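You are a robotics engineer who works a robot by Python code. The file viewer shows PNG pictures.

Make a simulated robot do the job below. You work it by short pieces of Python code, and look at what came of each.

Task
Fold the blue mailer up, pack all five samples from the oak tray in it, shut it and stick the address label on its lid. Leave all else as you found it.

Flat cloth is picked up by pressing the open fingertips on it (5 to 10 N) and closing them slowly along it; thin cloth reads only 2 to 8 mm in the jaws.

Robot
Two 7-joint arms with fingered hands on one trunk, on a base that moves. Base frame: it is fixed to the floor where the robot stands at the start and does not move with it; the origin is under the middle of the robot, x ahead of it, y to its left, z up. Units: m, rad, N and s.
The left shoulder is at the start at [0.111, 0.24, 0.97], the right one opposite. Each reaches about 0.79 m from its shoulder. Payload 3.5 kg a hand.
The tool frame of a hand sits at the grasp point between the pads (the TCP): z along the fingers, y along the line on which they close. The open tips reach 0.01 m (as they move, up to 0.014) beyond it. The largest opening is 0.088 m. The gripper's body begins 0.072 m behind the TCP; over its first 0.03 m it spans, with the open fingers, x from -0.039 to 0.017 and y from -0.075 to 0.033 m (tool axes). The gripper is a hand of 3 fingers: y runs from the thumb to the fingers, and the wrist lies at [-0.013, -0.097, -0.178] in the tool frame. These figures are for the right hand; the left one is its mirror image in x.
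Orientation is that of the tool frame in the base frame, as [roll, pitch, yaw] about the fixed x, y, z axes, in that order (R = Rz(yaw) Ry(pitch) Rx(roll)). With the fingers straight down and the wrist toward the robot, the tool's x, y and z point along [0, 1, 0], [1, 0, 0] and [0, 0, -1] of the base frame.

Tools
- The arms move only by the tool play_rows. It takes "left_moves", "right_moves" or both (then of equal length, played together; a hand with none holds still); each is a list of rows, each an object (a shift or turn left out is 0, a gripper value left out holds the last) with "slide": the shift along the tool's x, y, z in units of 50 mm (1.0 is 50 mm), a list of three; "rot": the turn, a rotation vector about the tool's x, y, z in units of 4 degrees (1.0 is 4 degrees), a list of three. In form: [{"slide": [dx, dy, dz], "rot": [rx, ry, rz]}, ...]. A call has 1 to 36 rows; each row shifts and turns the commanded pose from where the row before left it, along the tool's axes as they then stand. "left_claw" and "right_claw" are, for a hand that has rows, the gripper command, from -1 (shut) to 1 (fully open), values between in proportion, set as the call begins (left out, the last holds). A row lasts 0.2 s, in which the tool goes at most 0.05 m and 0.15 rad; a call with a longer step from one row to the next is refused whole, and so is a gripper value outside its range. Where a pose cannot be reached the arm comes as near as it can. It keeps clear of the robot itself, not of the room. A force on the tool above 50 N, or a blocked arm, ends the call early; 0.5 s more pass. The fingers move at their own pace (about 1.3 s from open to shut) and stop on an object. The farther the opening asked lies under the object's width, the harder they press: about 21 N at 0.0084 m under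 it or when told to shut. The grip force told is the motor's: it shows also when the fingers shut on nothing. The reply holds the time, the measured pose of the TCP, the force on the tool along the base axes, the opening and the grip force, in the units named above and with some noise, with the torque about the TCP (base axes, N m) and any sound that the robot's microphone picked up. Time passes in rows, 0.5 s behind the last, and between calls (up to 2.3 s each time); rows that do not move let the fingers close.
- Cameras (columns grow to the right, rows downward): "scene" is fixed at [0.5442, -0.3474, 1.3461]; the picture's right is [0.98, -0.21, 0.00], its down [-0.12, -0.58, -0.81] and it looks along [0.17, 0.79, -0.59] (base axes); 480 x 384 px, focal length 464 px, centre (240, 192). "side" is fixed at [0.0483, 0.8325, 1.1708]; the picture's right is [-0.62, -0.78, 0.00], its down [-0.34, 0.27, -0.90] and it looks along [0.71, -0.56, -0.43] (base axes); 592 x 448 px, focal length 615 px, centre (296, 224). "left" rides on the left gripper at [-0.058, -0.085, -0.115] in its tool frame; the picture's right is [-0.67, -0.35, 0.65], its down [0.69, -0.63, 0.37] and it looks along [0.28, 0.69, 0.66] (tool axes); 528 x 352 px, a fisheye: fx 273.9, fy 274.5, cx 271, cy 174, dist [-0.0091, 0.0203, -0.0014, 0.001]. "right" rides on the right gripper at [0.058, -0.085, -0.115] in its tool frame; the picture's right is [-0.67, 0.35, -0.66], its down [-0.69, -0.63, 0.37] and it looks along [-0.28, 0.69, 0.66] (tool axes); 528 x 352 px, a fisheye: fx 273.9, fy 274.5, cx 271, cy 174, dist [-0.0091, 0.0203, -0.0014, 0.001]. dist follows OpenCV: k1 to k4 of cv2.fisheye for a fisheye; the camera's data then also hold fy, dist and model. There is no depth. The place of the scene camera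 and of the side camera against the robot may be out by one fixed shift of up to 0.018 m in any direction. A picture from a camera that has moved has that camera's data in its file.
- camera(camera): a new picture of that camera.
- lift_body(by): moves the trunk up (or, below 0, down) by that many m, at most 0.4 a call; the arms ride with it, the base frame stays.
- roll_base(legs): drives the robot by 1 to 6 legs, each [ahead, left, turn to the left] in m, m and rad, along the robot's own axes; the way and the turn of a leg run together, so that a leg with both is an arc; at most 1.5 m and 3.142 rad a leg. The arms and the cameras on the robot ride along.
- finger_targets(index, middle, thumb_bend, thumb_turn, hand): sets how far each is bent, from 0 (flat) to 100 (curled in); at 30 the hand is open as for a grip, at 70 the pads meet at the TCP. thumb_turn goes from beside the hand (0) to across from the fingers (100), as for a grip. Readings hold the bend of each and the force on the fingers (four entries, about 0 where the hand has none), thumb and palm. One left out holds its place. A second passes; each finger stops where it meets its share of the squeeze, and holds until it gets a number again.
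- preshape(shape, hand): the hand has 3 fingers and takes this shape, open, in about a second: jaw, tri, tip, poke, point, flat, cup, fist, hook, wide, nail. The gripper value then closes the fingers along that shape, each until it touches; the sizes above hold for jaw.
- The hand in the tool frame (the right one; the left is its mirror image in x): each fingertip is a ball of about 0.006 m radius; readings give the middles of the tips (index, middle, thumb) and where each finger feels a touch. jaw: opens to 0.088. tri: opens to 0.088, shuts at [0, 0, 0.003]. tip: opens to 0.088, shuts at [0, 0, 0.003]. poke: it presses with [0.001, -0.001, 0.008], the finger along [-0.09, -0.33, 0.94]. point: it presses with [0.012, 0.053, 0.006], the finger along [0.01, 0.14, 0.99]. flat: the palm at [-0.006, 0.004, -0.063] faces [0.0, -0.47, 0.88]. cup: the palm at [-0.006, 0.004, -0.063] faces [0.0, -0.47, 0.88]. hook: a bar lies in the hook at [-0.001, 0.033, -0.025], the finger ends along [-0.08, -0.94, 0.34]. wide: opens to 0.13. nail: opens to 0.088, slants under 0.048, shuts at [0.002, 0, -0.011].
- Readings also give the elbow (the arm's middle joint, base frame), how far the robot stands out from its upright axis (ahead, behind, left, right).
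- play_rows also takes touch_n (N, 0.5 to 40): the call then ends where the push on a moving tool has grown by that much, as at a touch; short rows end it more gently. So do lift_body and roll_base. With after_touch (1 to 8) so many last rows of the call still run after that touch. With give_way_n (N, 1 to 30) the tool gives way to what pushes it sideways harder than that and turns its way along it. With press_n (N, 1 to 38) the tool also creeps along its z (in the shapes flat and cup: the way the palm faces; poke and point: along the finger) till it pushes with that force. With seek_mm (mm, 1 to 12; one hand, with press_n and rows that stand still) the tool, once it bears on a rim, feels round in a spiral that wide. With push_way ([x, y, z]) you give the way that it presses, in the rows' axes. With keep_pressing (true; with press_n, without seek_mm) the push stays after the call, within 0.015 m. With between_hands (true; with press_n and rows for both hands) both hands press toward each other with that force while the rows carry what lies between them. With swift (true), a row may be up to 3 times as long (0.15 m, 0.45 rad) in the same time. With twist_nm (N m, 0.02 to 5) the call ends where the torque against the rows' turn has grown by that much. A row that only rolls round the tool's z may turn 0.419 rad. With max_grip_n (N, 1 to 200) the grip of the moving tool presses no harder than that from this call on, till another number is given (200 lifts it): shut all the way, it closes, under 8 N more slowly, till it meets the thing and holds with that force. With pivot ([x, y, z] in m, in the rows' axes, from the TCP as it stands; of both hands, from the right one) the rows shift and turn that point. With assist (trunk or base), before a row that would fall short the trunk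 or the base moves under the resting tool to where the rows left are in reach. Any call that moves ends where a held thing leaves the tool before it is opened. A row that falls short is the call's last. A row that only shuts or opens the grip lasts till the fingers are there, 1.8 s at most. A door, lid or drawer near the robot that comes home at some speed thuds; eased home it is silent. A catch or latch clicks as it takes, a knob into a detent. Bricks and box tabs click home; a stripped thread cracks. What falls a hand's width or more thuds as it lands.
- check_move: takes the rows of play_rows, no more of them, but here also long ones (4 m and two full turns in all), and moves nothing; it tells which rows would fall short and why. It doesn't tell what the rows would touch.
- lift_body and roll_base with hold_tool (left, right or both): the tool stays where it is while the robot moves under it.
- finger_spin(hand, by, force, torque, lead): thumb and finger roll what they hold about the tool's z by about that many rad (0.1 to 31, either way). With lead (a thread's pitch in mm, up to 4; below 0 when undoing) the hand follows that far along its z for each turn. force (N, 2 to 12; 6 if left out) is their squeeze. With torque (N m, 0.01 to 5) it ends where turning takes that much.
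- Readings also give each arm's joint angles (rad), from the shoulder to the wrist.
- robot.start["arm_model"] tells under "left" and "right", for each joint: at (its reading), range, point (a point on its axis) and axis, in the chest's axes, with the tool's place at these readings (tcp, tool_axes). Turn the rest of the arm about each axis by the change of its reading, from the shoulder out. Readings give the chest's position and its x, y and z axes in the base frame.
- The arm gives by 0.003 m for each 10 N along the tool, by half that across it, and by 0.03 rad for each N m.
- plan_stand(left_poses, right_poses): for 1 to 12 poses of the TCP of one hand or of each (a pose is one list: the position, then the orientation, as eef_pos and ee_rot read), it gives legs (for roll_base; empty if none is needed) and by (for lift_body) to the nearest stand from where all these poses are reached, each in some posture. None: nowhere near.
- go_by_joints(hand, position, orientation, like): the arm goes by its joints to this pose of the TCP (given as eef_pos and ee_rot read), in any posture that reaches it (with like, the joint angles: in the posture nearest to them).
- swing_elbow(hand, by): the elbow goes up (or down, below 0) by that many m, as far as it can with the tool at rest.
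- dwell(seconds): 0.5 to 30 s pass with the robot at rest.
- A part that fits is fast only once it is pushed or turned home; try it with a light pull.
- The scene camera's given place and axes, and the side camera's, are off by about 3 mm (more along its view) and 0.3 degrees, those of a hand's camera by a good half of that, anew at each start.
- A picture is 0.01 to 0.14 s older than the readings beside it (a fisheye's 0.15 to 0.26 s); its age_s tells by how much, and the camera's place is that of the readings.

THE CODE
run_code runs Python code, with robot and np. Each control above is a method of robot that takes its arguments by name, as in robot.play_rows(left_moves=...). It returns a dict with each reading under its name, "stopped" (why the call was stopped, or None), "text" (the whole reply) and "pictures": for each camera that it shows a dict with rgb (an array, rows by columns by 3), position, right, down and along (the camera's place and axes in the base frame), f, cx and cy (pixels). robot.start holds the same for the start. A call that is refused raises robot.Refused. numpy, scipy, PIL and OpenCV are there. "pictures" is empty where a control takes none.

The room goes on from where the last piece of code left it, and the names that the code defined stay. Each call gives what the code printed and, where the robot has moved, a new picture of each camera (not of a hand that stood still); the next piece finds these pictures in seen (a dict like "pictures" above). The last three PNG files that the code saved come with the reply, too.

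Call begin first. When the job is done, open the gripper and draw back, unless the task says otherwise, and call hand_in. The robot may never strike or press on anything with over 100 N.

Request:
begin()

```text
The code runs in /workdir/runs/start0.
t: 0.0
left_eef_pos: [0.3797, 0.4143, 1.0126]
left_ee_rot: [3.142, -0.001, 1.572]
left_ft_force: [0.5, -0.7, -0.4]
left_wrist_torque: [-0.05, 0.03, -0.03]
left_grip_width: 0.0877
left_gripper_force: 0.2
left_shape: jaw
left_bend: [30.0, 30.0, 30.0, 97.0]
left_finger forces: [0.1, 0.0, 0.0, 0.1, 0.0, 0.0]
left_fingertips: [[-0.0048, 0.0484, 0.0019], [0.0084, 0.05, 0.0035], [0.0007, -0.05, 0.0006]]
left_joint angles: [-0.456, 1.541, 1.649, 2.135, 2.47, -2.053, 1.203]
left_elbow: [0.0879, 0.5418, 1.0094]
right_eef_pos: [0.4358, 0.0332, 1.012]
right_ee_rot: [-3.139, 0.001, 1.57]
right_ft_force: [-0.6, 1.3, -0.2]
right_wrist_torque: [-0.03, 0.01, -0.02]
right_grip_width: 0.0877
right_gripper_force: 0.1
right_shape: jaw
right_bend: [30.0, 30.0, 30.0, 97.0]
right_finger forces: [0.0, 0.0, 0.0, 0.0, 0.0, 0.0]
right_fingertips: [[0.0044, 0.0495, 0.0033], [-0.009, 0.0493, 0.0032], [0.0, -0.0499, 0.0009]]
right_joint angles: [2.635, 0.789, -1.374, 1.974, -2.098, 1.951, -2.023]
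right_elbow: [0.3632, -0.2691, 1.1973]
trunk travel left (down, up): [-0.075, 0.38]
robot x, y, heading: [-0.0028, 0.0027, 0.002]
stands out: [0.5, 0.244, 0.609, 0.322]
chest position: [0.0842, 0.0014, 0.9785]
chest axes: [[0.9285, -0.0006, -0.3715], [0.0, 1.0, -0.0016], [0.3715, 0.0015, 0.9285]]
at 0 s; pictures: scene, right, left, side
```

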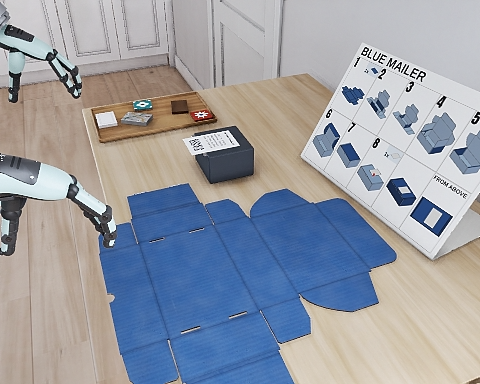

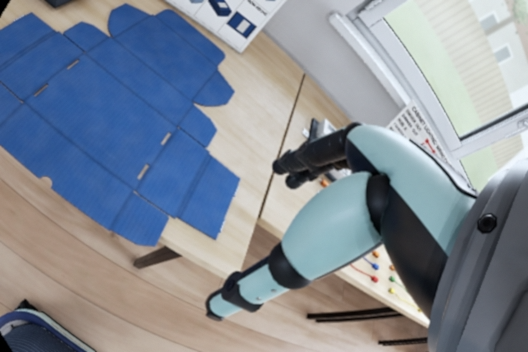

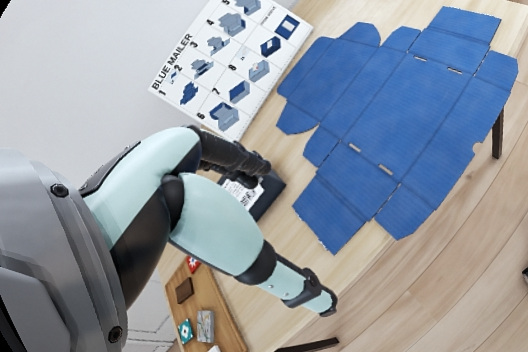

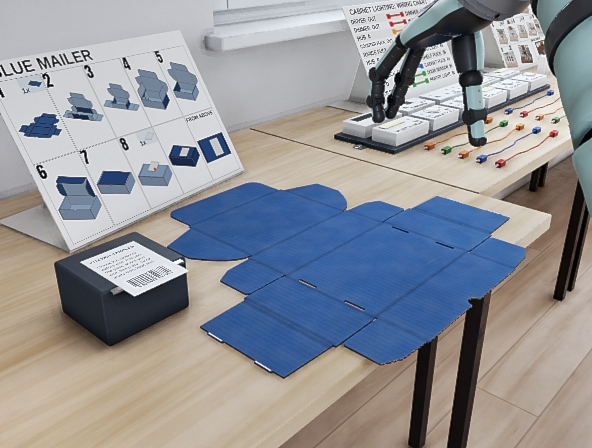

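```python
import numpy as np, cv2, os, json
from PIL import Image
print(robot.start.keys())
for k,v in robot.start.items():
    if k not in('pictures','text'): print(k, v)
P=robot.start['pictures']
for c in P:
    print(c,{k:v for k,v in P[c].items() if k!='rgb'})
def save(img,name,box=None,s=3):
    im=Image.fromarray(img)
    if box: im=im.crop(box)
    im=im.resize((int(im.width*s),int(im.height*s)),Image.LANCZOS)
    im.save(name)
save(P['scene']['rgb'],'a.png',(290,30,480,270),5)
save(P['side']['rgb'],'b.png',(0,20,260,260),5)
save(P['scene']['rgb'],'c.png',None,3)
print(os.getcwd())
```

```text
dict_keys(['stopped', 'text', 't', 'left_eef_pos', 'left_ee_rot', 'left_ft_force', 'left_wrist_torque', 'left_grip_width', 'left_gripper_force', 'left_shape', 'left_bend', 'left_finger forces', 'left_fingertips', 'left_joint angles', 'left_elbow', 'right_eef_pos', 'right_ee_rot', 'right_ft_force', 'right_wrist_torque', 'right_grip_width', 'right_gripper_force', 'right_shape', 'right_bend', 'right_finger forces', 'right_fingertips', 'right_joint angles', 'right_elbow', 'trunk travel left (down, up)', 'robot x, y, heading', 'stands out', 'chest position', 'chest axes', 'pictures', 'arm_model'])
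stopped None
t 0.0
left_eef_pos [0.3797, 0.4143, 1.0126]
left_ee_rot [3.142, -0.001, 1.572]
left_ft_force [0.5, -0.7, -0.4]
left_wrist_torque [-0.05, 0.03, -0.03]
left_grip_width 0.0877
left_gripper_force 0.2
left_shape jaw
left_bend [30.0, 30.0, 30.0, 97.0]
left_finger forces [0.1, 0.0, 0.0, 0.1, 0.0, 0.0]
left_fingertips [[-0.0048, 0.0484, 0.0019], [0.0084, 0.05, 0.0035], [0.0007, -0.05, 0.0006]]
left_joint angles [-0.456, 1.541, 1.649, 2.135, 2.47, -2.053, 1.203]
left_elbow [0.0879, 0.5418, 1.0094]
right_eef_pos [0.4358, 0.0332, 1.012]
right_ee_rot [-3.139, 0.001, 1.57]
right_ft_force [-0.6, 1.3, -0.2]
right_wrist_torque [-0.03, 0.01, -0.02]
right_grip_width 0.0877
right_gripper_force 0.1
right_shape jaw
right_bend [30.0, 30.0, 30.0, 97.0]
right_finger forces [0.0, 0.0, 0.0, 0.0, 0.0, 0.0]
right_fingertips [[0.0044, 0.0495, 0.0033], [-0.009, 0.0493, 0.0032], [0.0, -0.0499, 0.0009]]
right_joint angles [2.635, 0.789, -1.374, 1.974, -2.098, 1.951, -2.023]
right_elbow [0.3632, -0.2691, 1.1973]
trunk travel left (down, up) [-0.075, 0.38]
robot x, y, heading [-0.0028, 0.0027, 0.002]
stands out [0.5, 0.244, 0.609, 0.322]
chest position [0.0842, 0.0014, 0.9785]
chest axes [[0.9285, -0.0006, -0.3715], [0.0, 1.0, -0.0016], [0.3715, 0.0015, 0.9285]]
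arm_model {'left': {'at': [-0.45501, 1.54095, 1.65003, 2.13506, 2.47034, -2.05268, 1.20271], 'range': [[-1.15192, 2.96706], [-0.40143, 2.56563], [-2.56563, 2.56563], [0.03491, 2.51327], [-2.86234, 2.86234], [-2.86234, 2.86234], [-3.00197, 3.00197]], 'point': [[0.036, 0.1714, 0.0004], [0.0272, 0.2382, 0.0025], [0.0143, 0.3276, 0.0027], [-0.0061, 0.5376, 0.0304], [0.029, 0.5177, 0.1174], [0.0997, 0.4224, 0.2714], [0.1468, 0.4225, 0.2431]], 'axis': [[0.0017, -0.9549, -0.297], [0.8997, 0.1311, -0.4164], [0.143, -0.9897, -0.0026], [0.9295, 0.1352, -0.3432], [-0.3638, 0.4898, -0.7923], [-0.845, -0.3105, -0.4353], [-0.8569, -0.0014, 0.5155]], 'slides': [False, False, False, False, False, False, False], 'tcp': [0.2561, 0.4101, 0.1427], 'tool_axes': [[-0.0001, 1.0, 0.0026], [0.9274, -0.0009, 0.3741], [0.3741, 0.0024, -0.9274]]}, 'right': {'at': [2.63597, 0.78906, -1.37323, 1.97449, -2.09719, 1.9518, -2.02196], 'range': [[-1.15192, 2.96706], [-0.40143, 2.56563], [-2.56563, 2.56563], [0.03491, 2.51327], [-2.86234, 2.86234], [-2.86234, 2.86234], [-3.00197, 3.00197]], 'point': [[0.0362, -0.1746, -0.0001], [0.0457, -0.231, 0.0355], [0.0841, -0.251, 0.1149], [0.175, -0.2696, 0.3063], [0.1758, -0.1745, 0.3192], [0.1523, 0.0165, 0.2918], [0.1994, 0.0166, 0.2634]], 'axis': [[-0.0005, -0.9558, 0.2941], [0.8766, -0.1419, -0.4597], [0.4245, -0.2216, 0.8779], [-0.904, -0.0502, 0.4245], [-0.1208, 0.9826, -0.1411], [0.0259, 0.3794, -0.9249], [0.8566, 0.0021, -0.516]], 'slides': [False, False, False, False, False, False, False], 'tcp': [0.3086, 0.0296, 0.1631], 'tool_axes': [[-0.0013, 1.0, 0.0019], [0.9276, 0.0005, 0.3736], [0.3736, 0.0023, -0.9276]]}}
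scene {'position': array([ 0.5442, -0.3474,  1.3461]), 'right': array([ 0.9774, -0.2113,  0.    ]), 'down': array([-0.1249, -0.578 , -0.8064]), 'along': array([ 0.1704,  0.7882, -0.5913]), 'f': 463.7, 'cx': 240.0, 'cy': 192.0, 'age_s': 0.046}
right {'position': array([0.3509, 0.09  , 1.1268]), 'right': array([ 0.3493, -0.6701,  0.6549]), 'down': array([-0.629 , -0.6858, -0.3661]), 'along': array([ 0.6946, -0.2841, -0.661 ]), 'f': 273.9, 'cx': 271.0, 'cy': 174.0, 'fy': 274.5, 'dist': array([-0.0091,  0.0203, -0.0014,  0.001 ]), 'model': 'fisheye', 'age_s': 0.181}
left {'position': array([0.2945, 0.3563, 1.1271]), 'right': array([-0.3495, -0.6694, -0.6555]), 'down': array([-0.6291,  0.6861, -0.3654]), 'along': array([ 0.6944,  0.2847, -0.6609]), 'f': 273.9, 'cx': 271.0, 'cy': 174.0, 'fy': 274.5, 'dist': array([-0.0091,  0.0203, -0.0014,  0.001 ]), 'model': 'fisheye', 'age_s': 0.219}
side {'position': array([0.0483, 0.8325, 1.1708]), 'right': array([-0.6224, -0.7827,  0.    ]), 'down': array([-0.3356,  0.2669, -0.9034]), 'along': array([ 0.7071, -0.5623, -0.4288]), 'f': 615.4, 'cx': 296.0, 'cy': 224.0, 'age_s': 0.043}
/workdir/runs/start0
at 0 s; pictures: a.png, b.png, c.png
```

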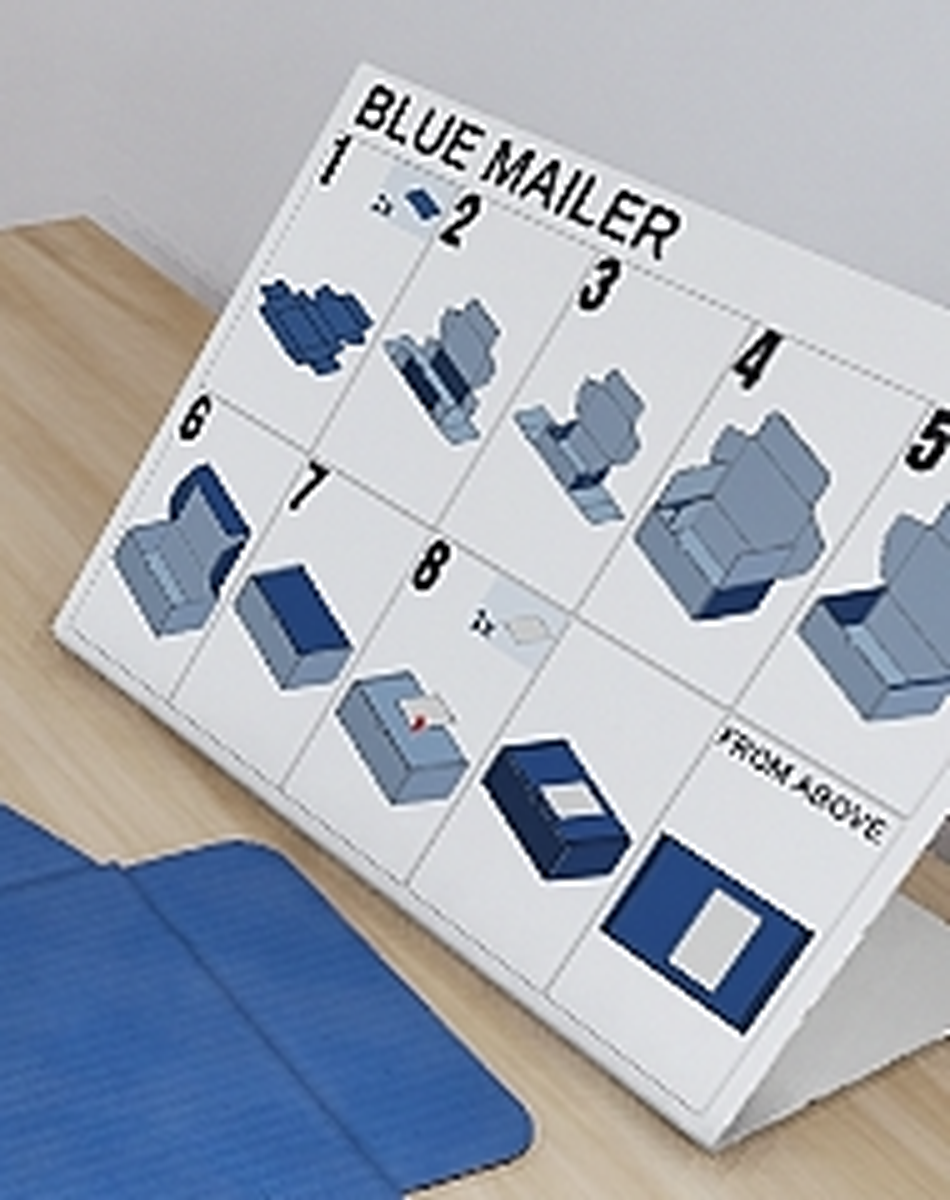

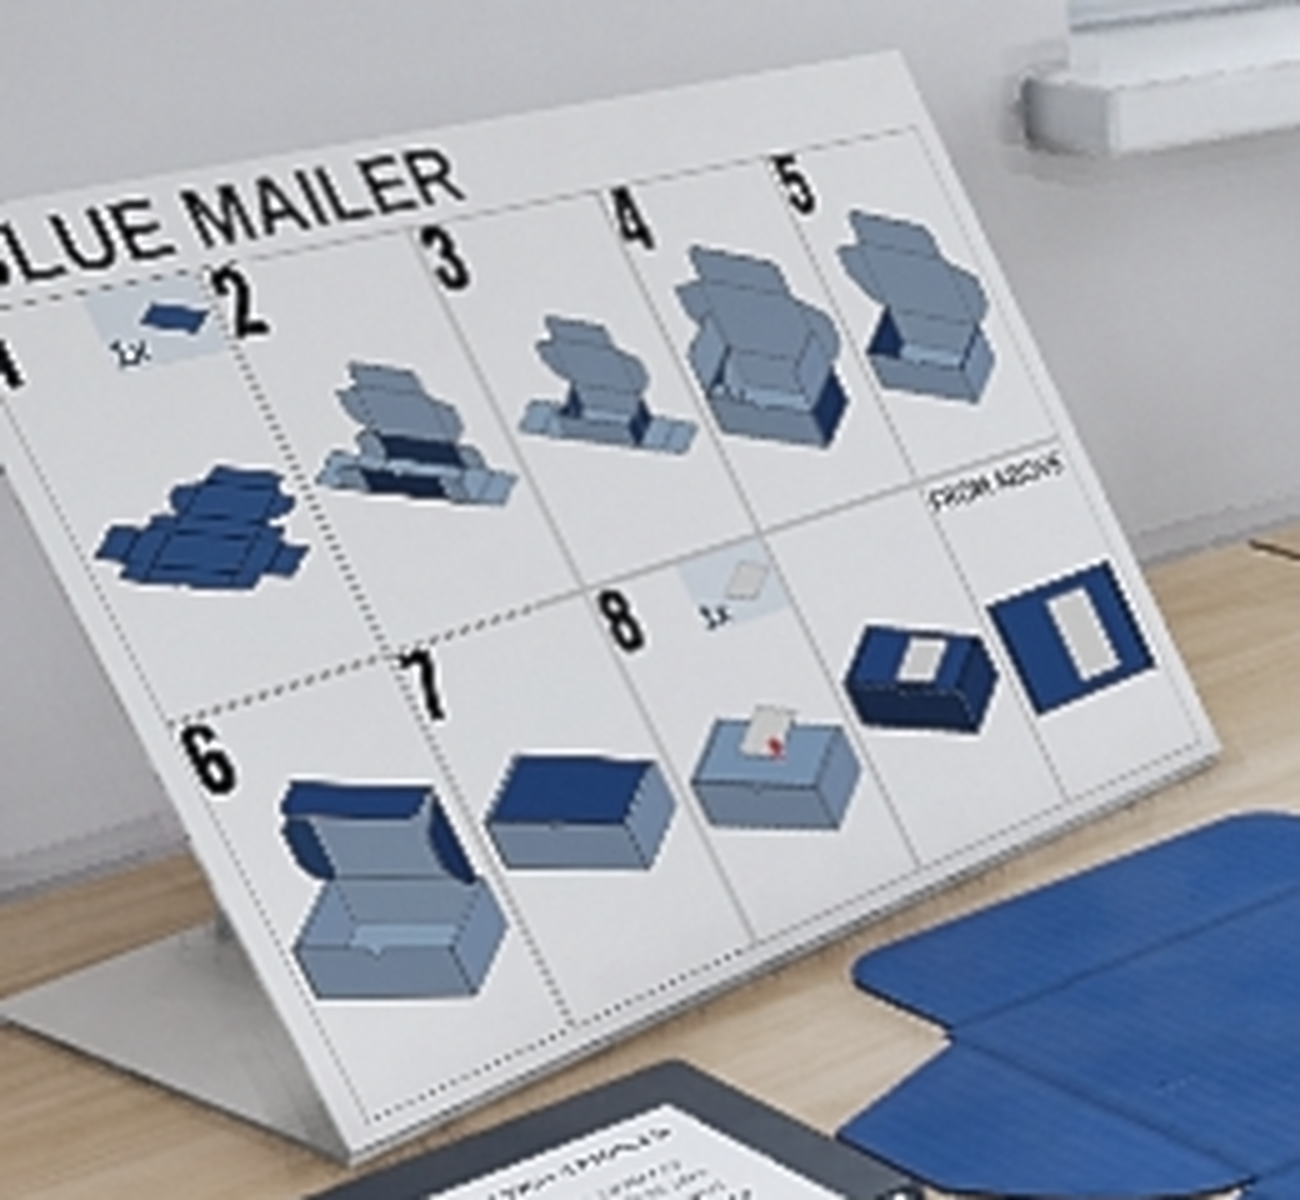

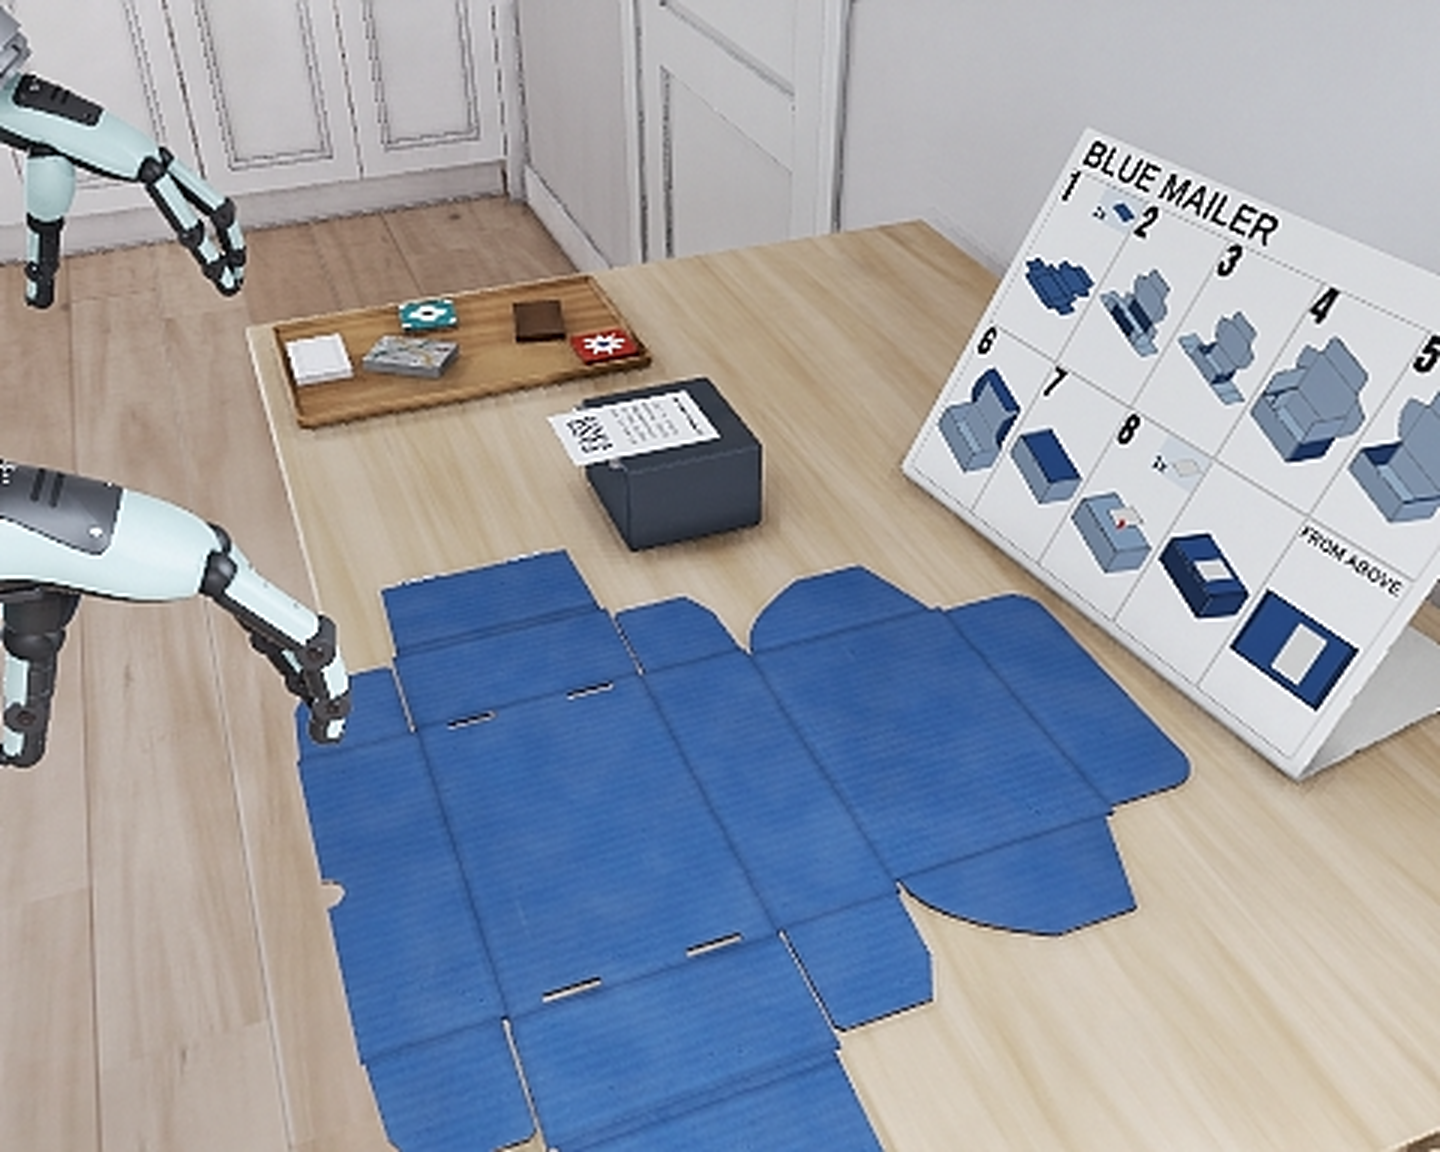

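```python
from scipy.spatial.transform import Rotation as Rot
def ray(cam,u,v):
    if cam.get('model')=='fisheye':
        x=(u-cam['cx'])/cam['f']; y=(v-cam['cy'])/cam['fy']
        td=np.hypot(x,y); th=td; k=cam['dist']
        for i in range(20):
            th=td/(1+k[0]*th**2+k[1]*th**4+k[2]*th**6+k[3]*th**8)
        s=np.sin(th)/max(td,1e-9)
        d=np.array([x*s,y*s,np.cos(th)])
    else:
        d=np.array([(u-cam['cx'])/cam['f'],(v-cam['cy'])/cam['f'],1.0])
    w=d[0]*np.array(cam['right'])+d[1]*np.array(cam['down'])+d[2]*np.array(cam['along'])
    return np.array(cam['position']),w/np.linalg.norm(w)
def proj(cam,X):
    X=np.asarray(X,float); D=X-np.array(cam['position'])
    x=D@np.array(cam['right']); y=D@np.array(cam['down']); z=D@np.array(cam['along'])
    if cam.get('model')=='fisheye':
        r=np.hypot(x,y); th=np.arctan2(r,z); k=cam['dist']
        td=th*(1+k[0]*th**2+k[1]*th**4+k[2]*th**6+k[3]*th**8)
        s=td/np.maximum(r,1e-9)
        return np.stack([cam['cx']+cam['f']*x*s,cam['cy']+cam['fy']*y*s],-1)
    return np.stack([cam['cx']+cam['f']*x/z,cam['cy']+cam['f']*y/z],-1)
def onz(cam,u,v,z):
    o,d=ray(cam,u,v); return o+d*(z-o[2])/d[2]
def tri(obs):
    A=np.zeros((3,3));b=np.zeros(3);rs=[]
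    for cam,u,v in obs:
        o,d=ray(cam,u,v);M=np.eye(3)-np.outer(d,d);A+=M;b+=M@o;rs.append((o,M))
    X=np.linalg.solve(A,b)
    return X,[round(float(np.linalg.norm(M@(X-o))),4) for o,M in rs]
def ortho(cam,z,xr,yr,res=0.0007,grid=0.05):
    # image: up = +x, left = +y
    xs=np.arange(xr[1],xr[0],-res); ys=np.arange(yr[1],yr[0],-res)
    Y,X=np.meshgrid(ys,xs); W=np.stack([X,Y,np.full_like(X,z)],-1)
    uv=proj(cam,W).astype(np.float32)
    im=cv2.remap(cam['rgb'],uv[...,0]-0.5*PIXOFF,uv[...,1]-0.5*PIXOFF,cv2.INTER_CUBIC)
    if grid:
        ov=im.copy()
        for x in np.arange(np.ceil(xr[0]/grid)*grid,xr[1],grid):
            r=int(round((xr[1]-x)/res)); cv2.line(ov,(0,r),(im.shape[1],r),(255,255,0),1)
        for y in np.arange(np.ceil(yr[0]/grid)*grid,yr[1],grid):
            c=int(round((yr[1]-y)/res)); cv2.line(ov,(c,0),(c,im.shape[0]),(255,255,0),1)
        im=cv2.addWeighted(ov,0.35,im,0.65,0)
        for x in np.arange(np.ceil(xr[0]/grid)*grid,xr[1],grid):
            r=int(round((xr[1]-x)/res)); cv2.putText(im,'%.2f'%x,(2,r-2),0,0.45,(255,0,0),1)
        for y in np.arange(np.ceil(yr[0]/grid)*grid,yr[1],grid):
            c=int(round((yr[1]-y)/res)); cv2.putText(im,'%.2f'%y,(c+2,12),0,0.45,(255,0,0),1)
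    return im
PIXOFF=1
S=P['scene'];D=P['side'];L=P['left'];Rr=P['right']
for nm,a,b in [('slot far +x',(590/3,690/3),(310,283)),('slot far -x',(471/3,720/3),(355,306)),('slot near +x',(714/3,944/3),(412,230)),('slot near -x',(572/3,990/3),(445,245)),('corner',(567/3,550/3),(201,327)),('corner2',(383/3,589/3),(283,377))]:
    print(nm,tri([(S,*a),(D,*b)]))
print(tri([(L,355,148),(Rr,73,63)]),tri([(L,386,169),(Rr,41,90)]),tri([(L,423,57),(Rr,167,139)]),tri([(L,455,70),(Rr,144,172)]))
save(D['rgb'],'a.png',(150,170,560,400),3.5)
save(L['rgb'],'b.png',(140,0,528,352),3.5)
save(Rr['rgb'],'c.png',(0,0,300,280),4)
```

```text
slot far +x (array([0.6086345 , 0.36190786, 0.73333675]), [0.0003, 0.0003])
slot far -x (array([0.529069  , 0.35127783, 0.73157228]), [0.001, 0.001])
slot near +x (array([0.63910249, 0.12923011, 0.73699011]), [0.0067, 0.0067])
slot near -x (array([0.56661576, 0.12458577, 0.73261078]), [0.001, 0.001])
corner (array([0.61429018, 0.53143828, 0.73070478]), [0.0006, 0.0006])
corner2 (array([0.47553694, 0.50992478, 0.73122466]), [0.0009, 0.0009])
(array([0.61305623, 0.35864389, 0.71668123]), [0.0007, 0.0007]) (array([0.53227566, 0.34407122, 0.71619493]), [0.001, 0.001]) (array([0.64724591, 0.1259468 , 0.71898065]), [0.0013, 0.0013]) (array([0.57238923, 0.11403533, 0.71209172]), [0.0007, 0.0007])
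at 0 s; pictures: a.png, b.png, c.png
```

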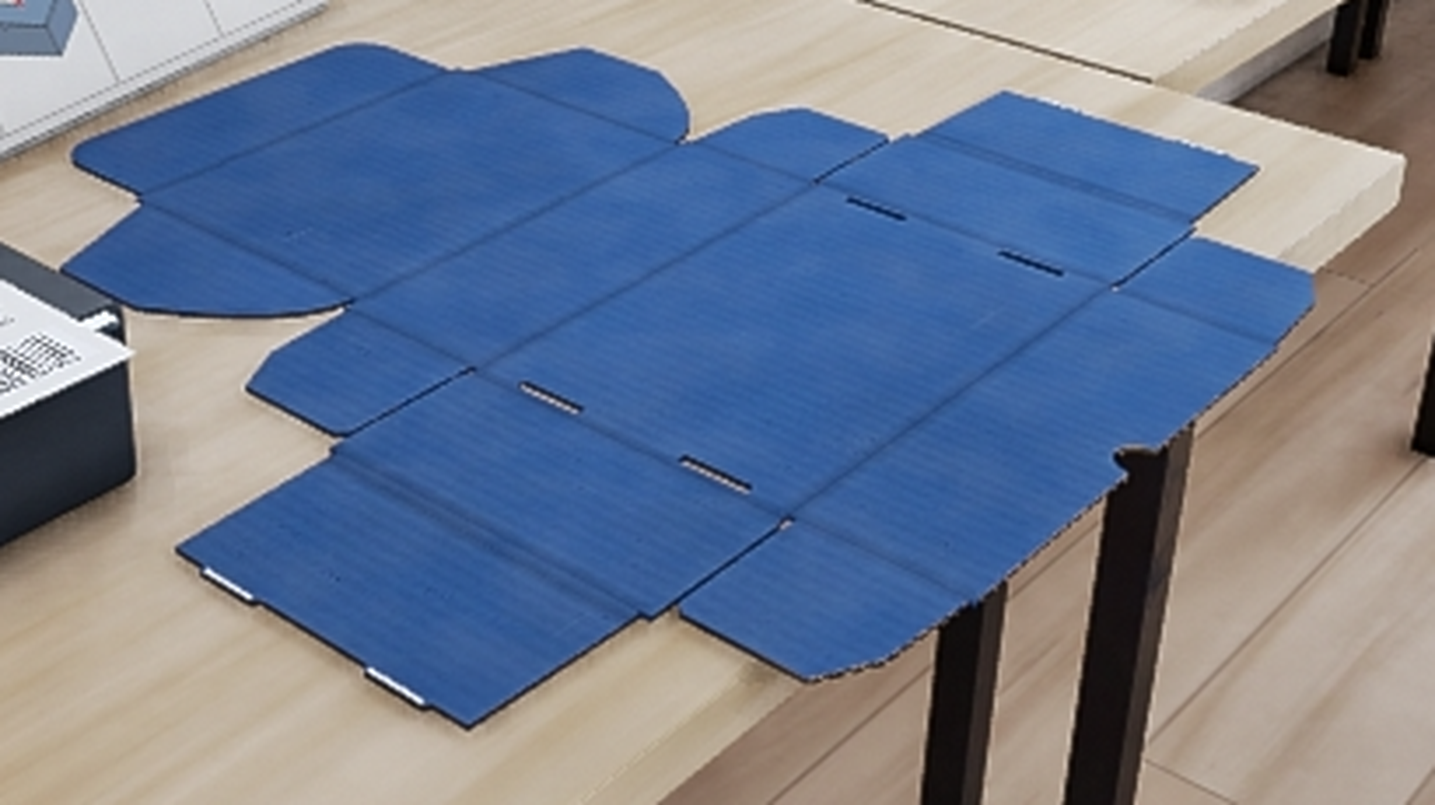

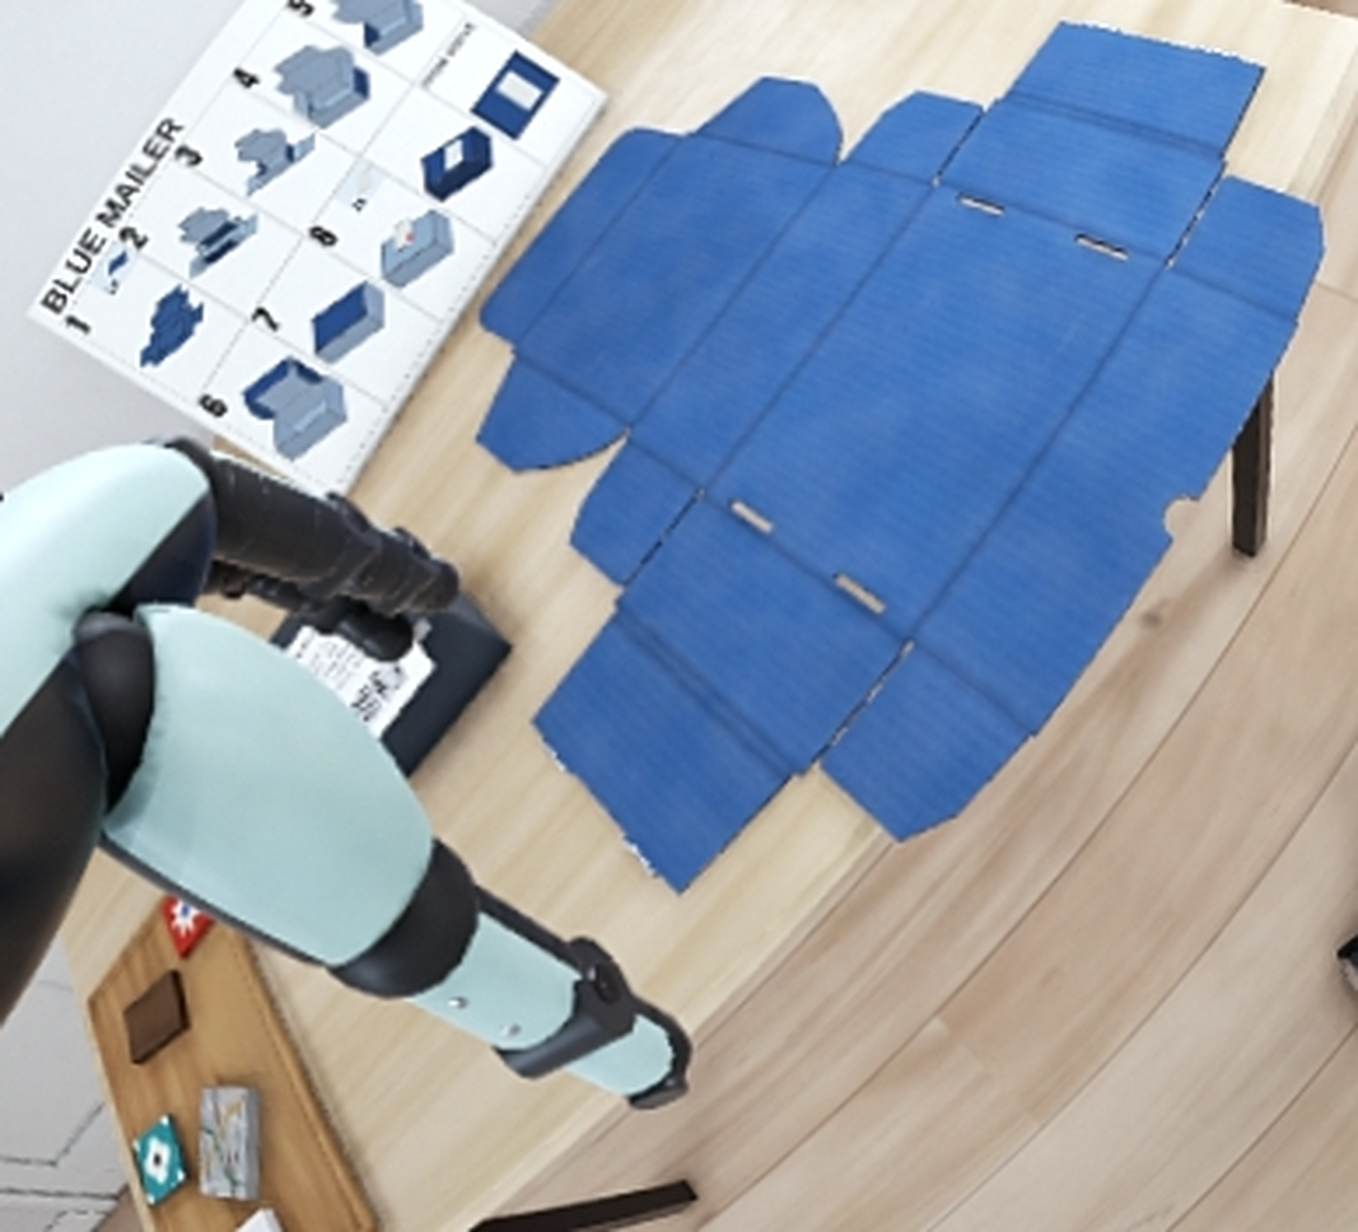

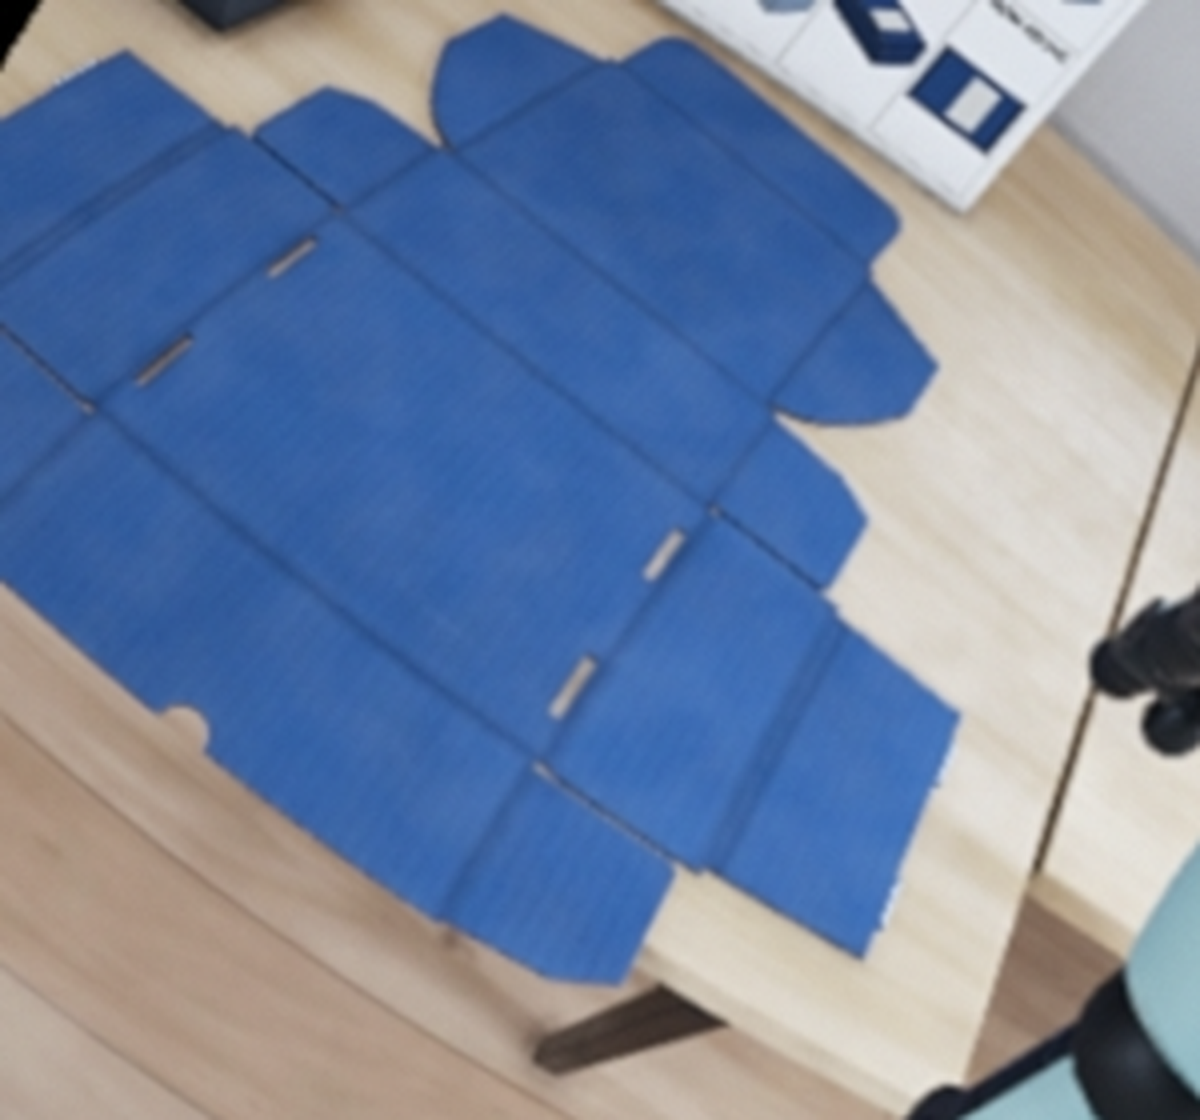

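```python
Image.fromarray(ortho(L,0.718,(0.35,1.1),(-0.15,0.65),0.0007)).save('a.png')
Image.fromarray(ortho(S,0.732,(0.35,1.25),(-0.15,1.25),0.001)).save('b.png')
Image.fromarray(ortho(Rr,0.718,(0.35,1.1),(-0.25,0.65),0.0007)).save('c.png')
```

```text
at 0 s; pictures: a.png, b.png, c.png
```

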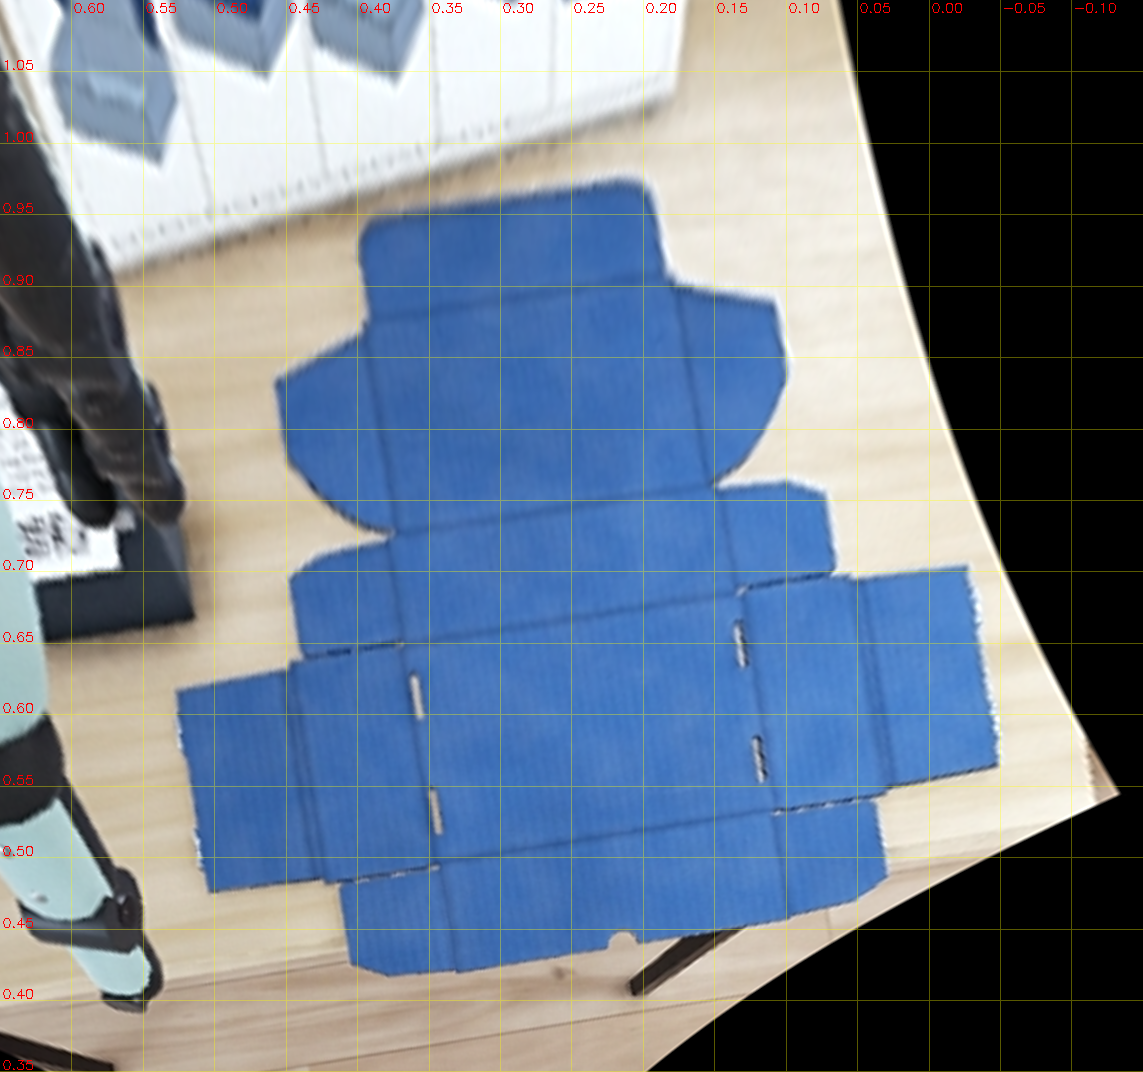

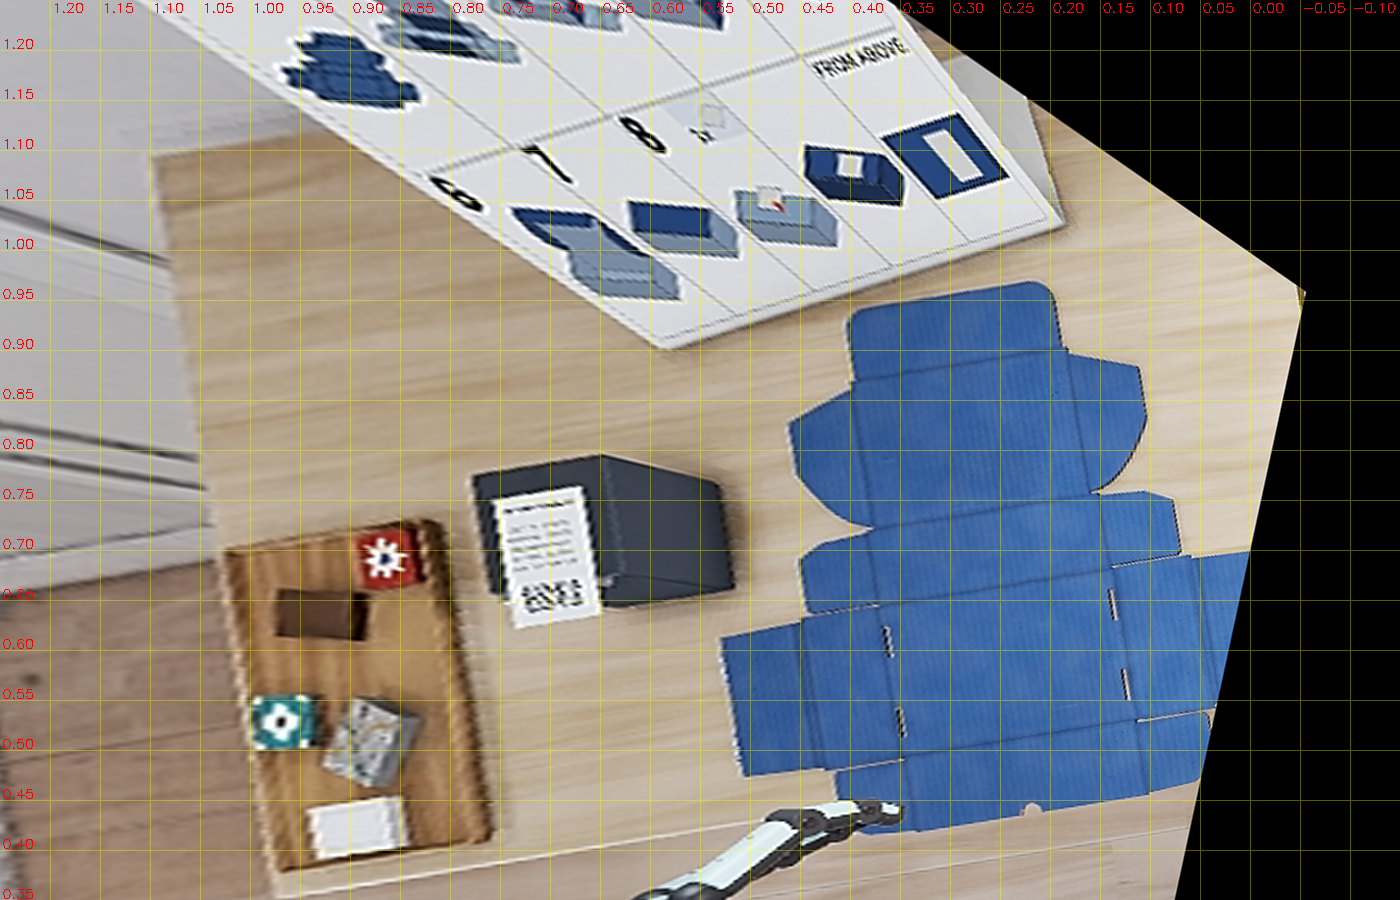

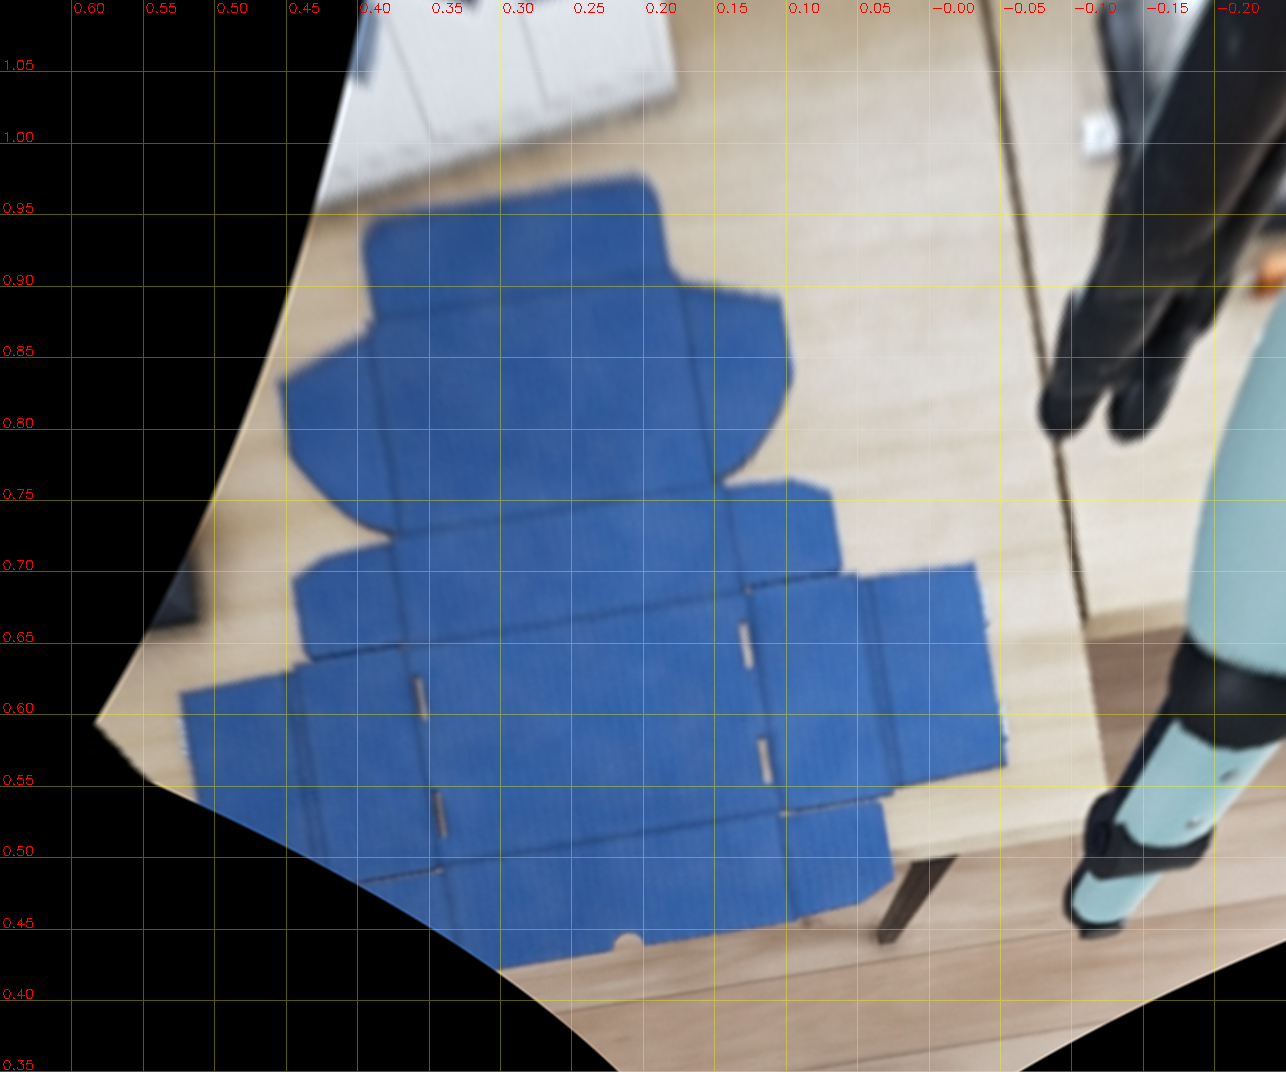

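```python
np.set_printoptions(precision=4,suppress=True,linewidth=160)
ST={'last':robot.start}
def RE(rpy): return Rot.from_euler('xyz',rpy).as_matrix()
def meas(h,r=None):
    r=r or ST['last']; return np.array(r[h+'_eef_pos']),RE(r[h+'_ee_rot'])
def upd(r):
    m=dict(ST['last']); m.update(r); ST['last']=m; return r
CMD={h:meas(h) for h in('left','right')}
def sync(h=None):
    for k in([h] if h else('left','right')): CMD[k]=meas(k)
r=upd(robot.roll_base(legs=[[0.01,0.147,0.155]]))
print(r['text'])
sync()
```

```text
t: 1.9
left_eef_pos: [0.3076, 0.6096, 1.0119]
left_ee_rot: [-3.141, 0.001, 1.728]
left_ft_force: [0.2, 0.4, -0.8]
left_wrist_torque: [0.04, -0.01, -0.01]
left_grip_width: 0.0877
left_gripper_force: 0.0
left_shape: jaw
left_bend: [30.0, 30.0, 30.0, 97.0]
left_finger forces: [0.0, 0.1, 0.0, 0.0, 0.1, 0.0]
left_fingertips: [[-0.0048, 0.0484, 0.0019], [0.0084, 0.05, 0.0035], [0.0007, -0.05, 0.0006]]
left_joint angles: [-0.456, 1.541, 1.651, 2.135, 2.471, -2.054, 1.203]
left_elbow: [0.0039, 0.6891, 1.0063]
right_eef_pos: [0.4242, 0.2423, 1.0124]
right_ee_rot: [-3.141, 0.002, 1.728]
right_ft_force: [-0.4, -0.8, 0.6]
right_wrist_torque: [-0.02, 0.0, -0.01]
right_grip_width: 0.0877
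right_gripper_force: 0.0
right_shape: jaw
right_bend: [30.0, 30.0, 30.0, 97.0]
right_finger forces: [0.0, 0.0, 0.0, 0.1, 0.0, 0.0]
right_fingertips: [[0.0044, 0.0495, 0.0033], [-0.009, 0.0493, 0.0032], [0.0, -0.0499, 0.0009]]
right_joint angles: [2.635, 0.789, -1.374, 1.974, -2.096, 1.953, -2.023]
right_elbow: [0.3976, -0.0649, 1.198]
trunk travel left (down, up): [-0.075, 0.38]
robot x, y, heading: [-0.0003, 0.1424, 0.158]
stands out: [0.499, 0.255, 0.609, 0.322]
chest position: [0.0826, 0.1576, 0.9785]
chest axes: [[0.9171, 0.145, -0.3714], [-0.1566, 0.9877, -0.0011], [0.3667, 0.0592, 0.9285]]
at 2 s; pictures: scene, right, left, side
```

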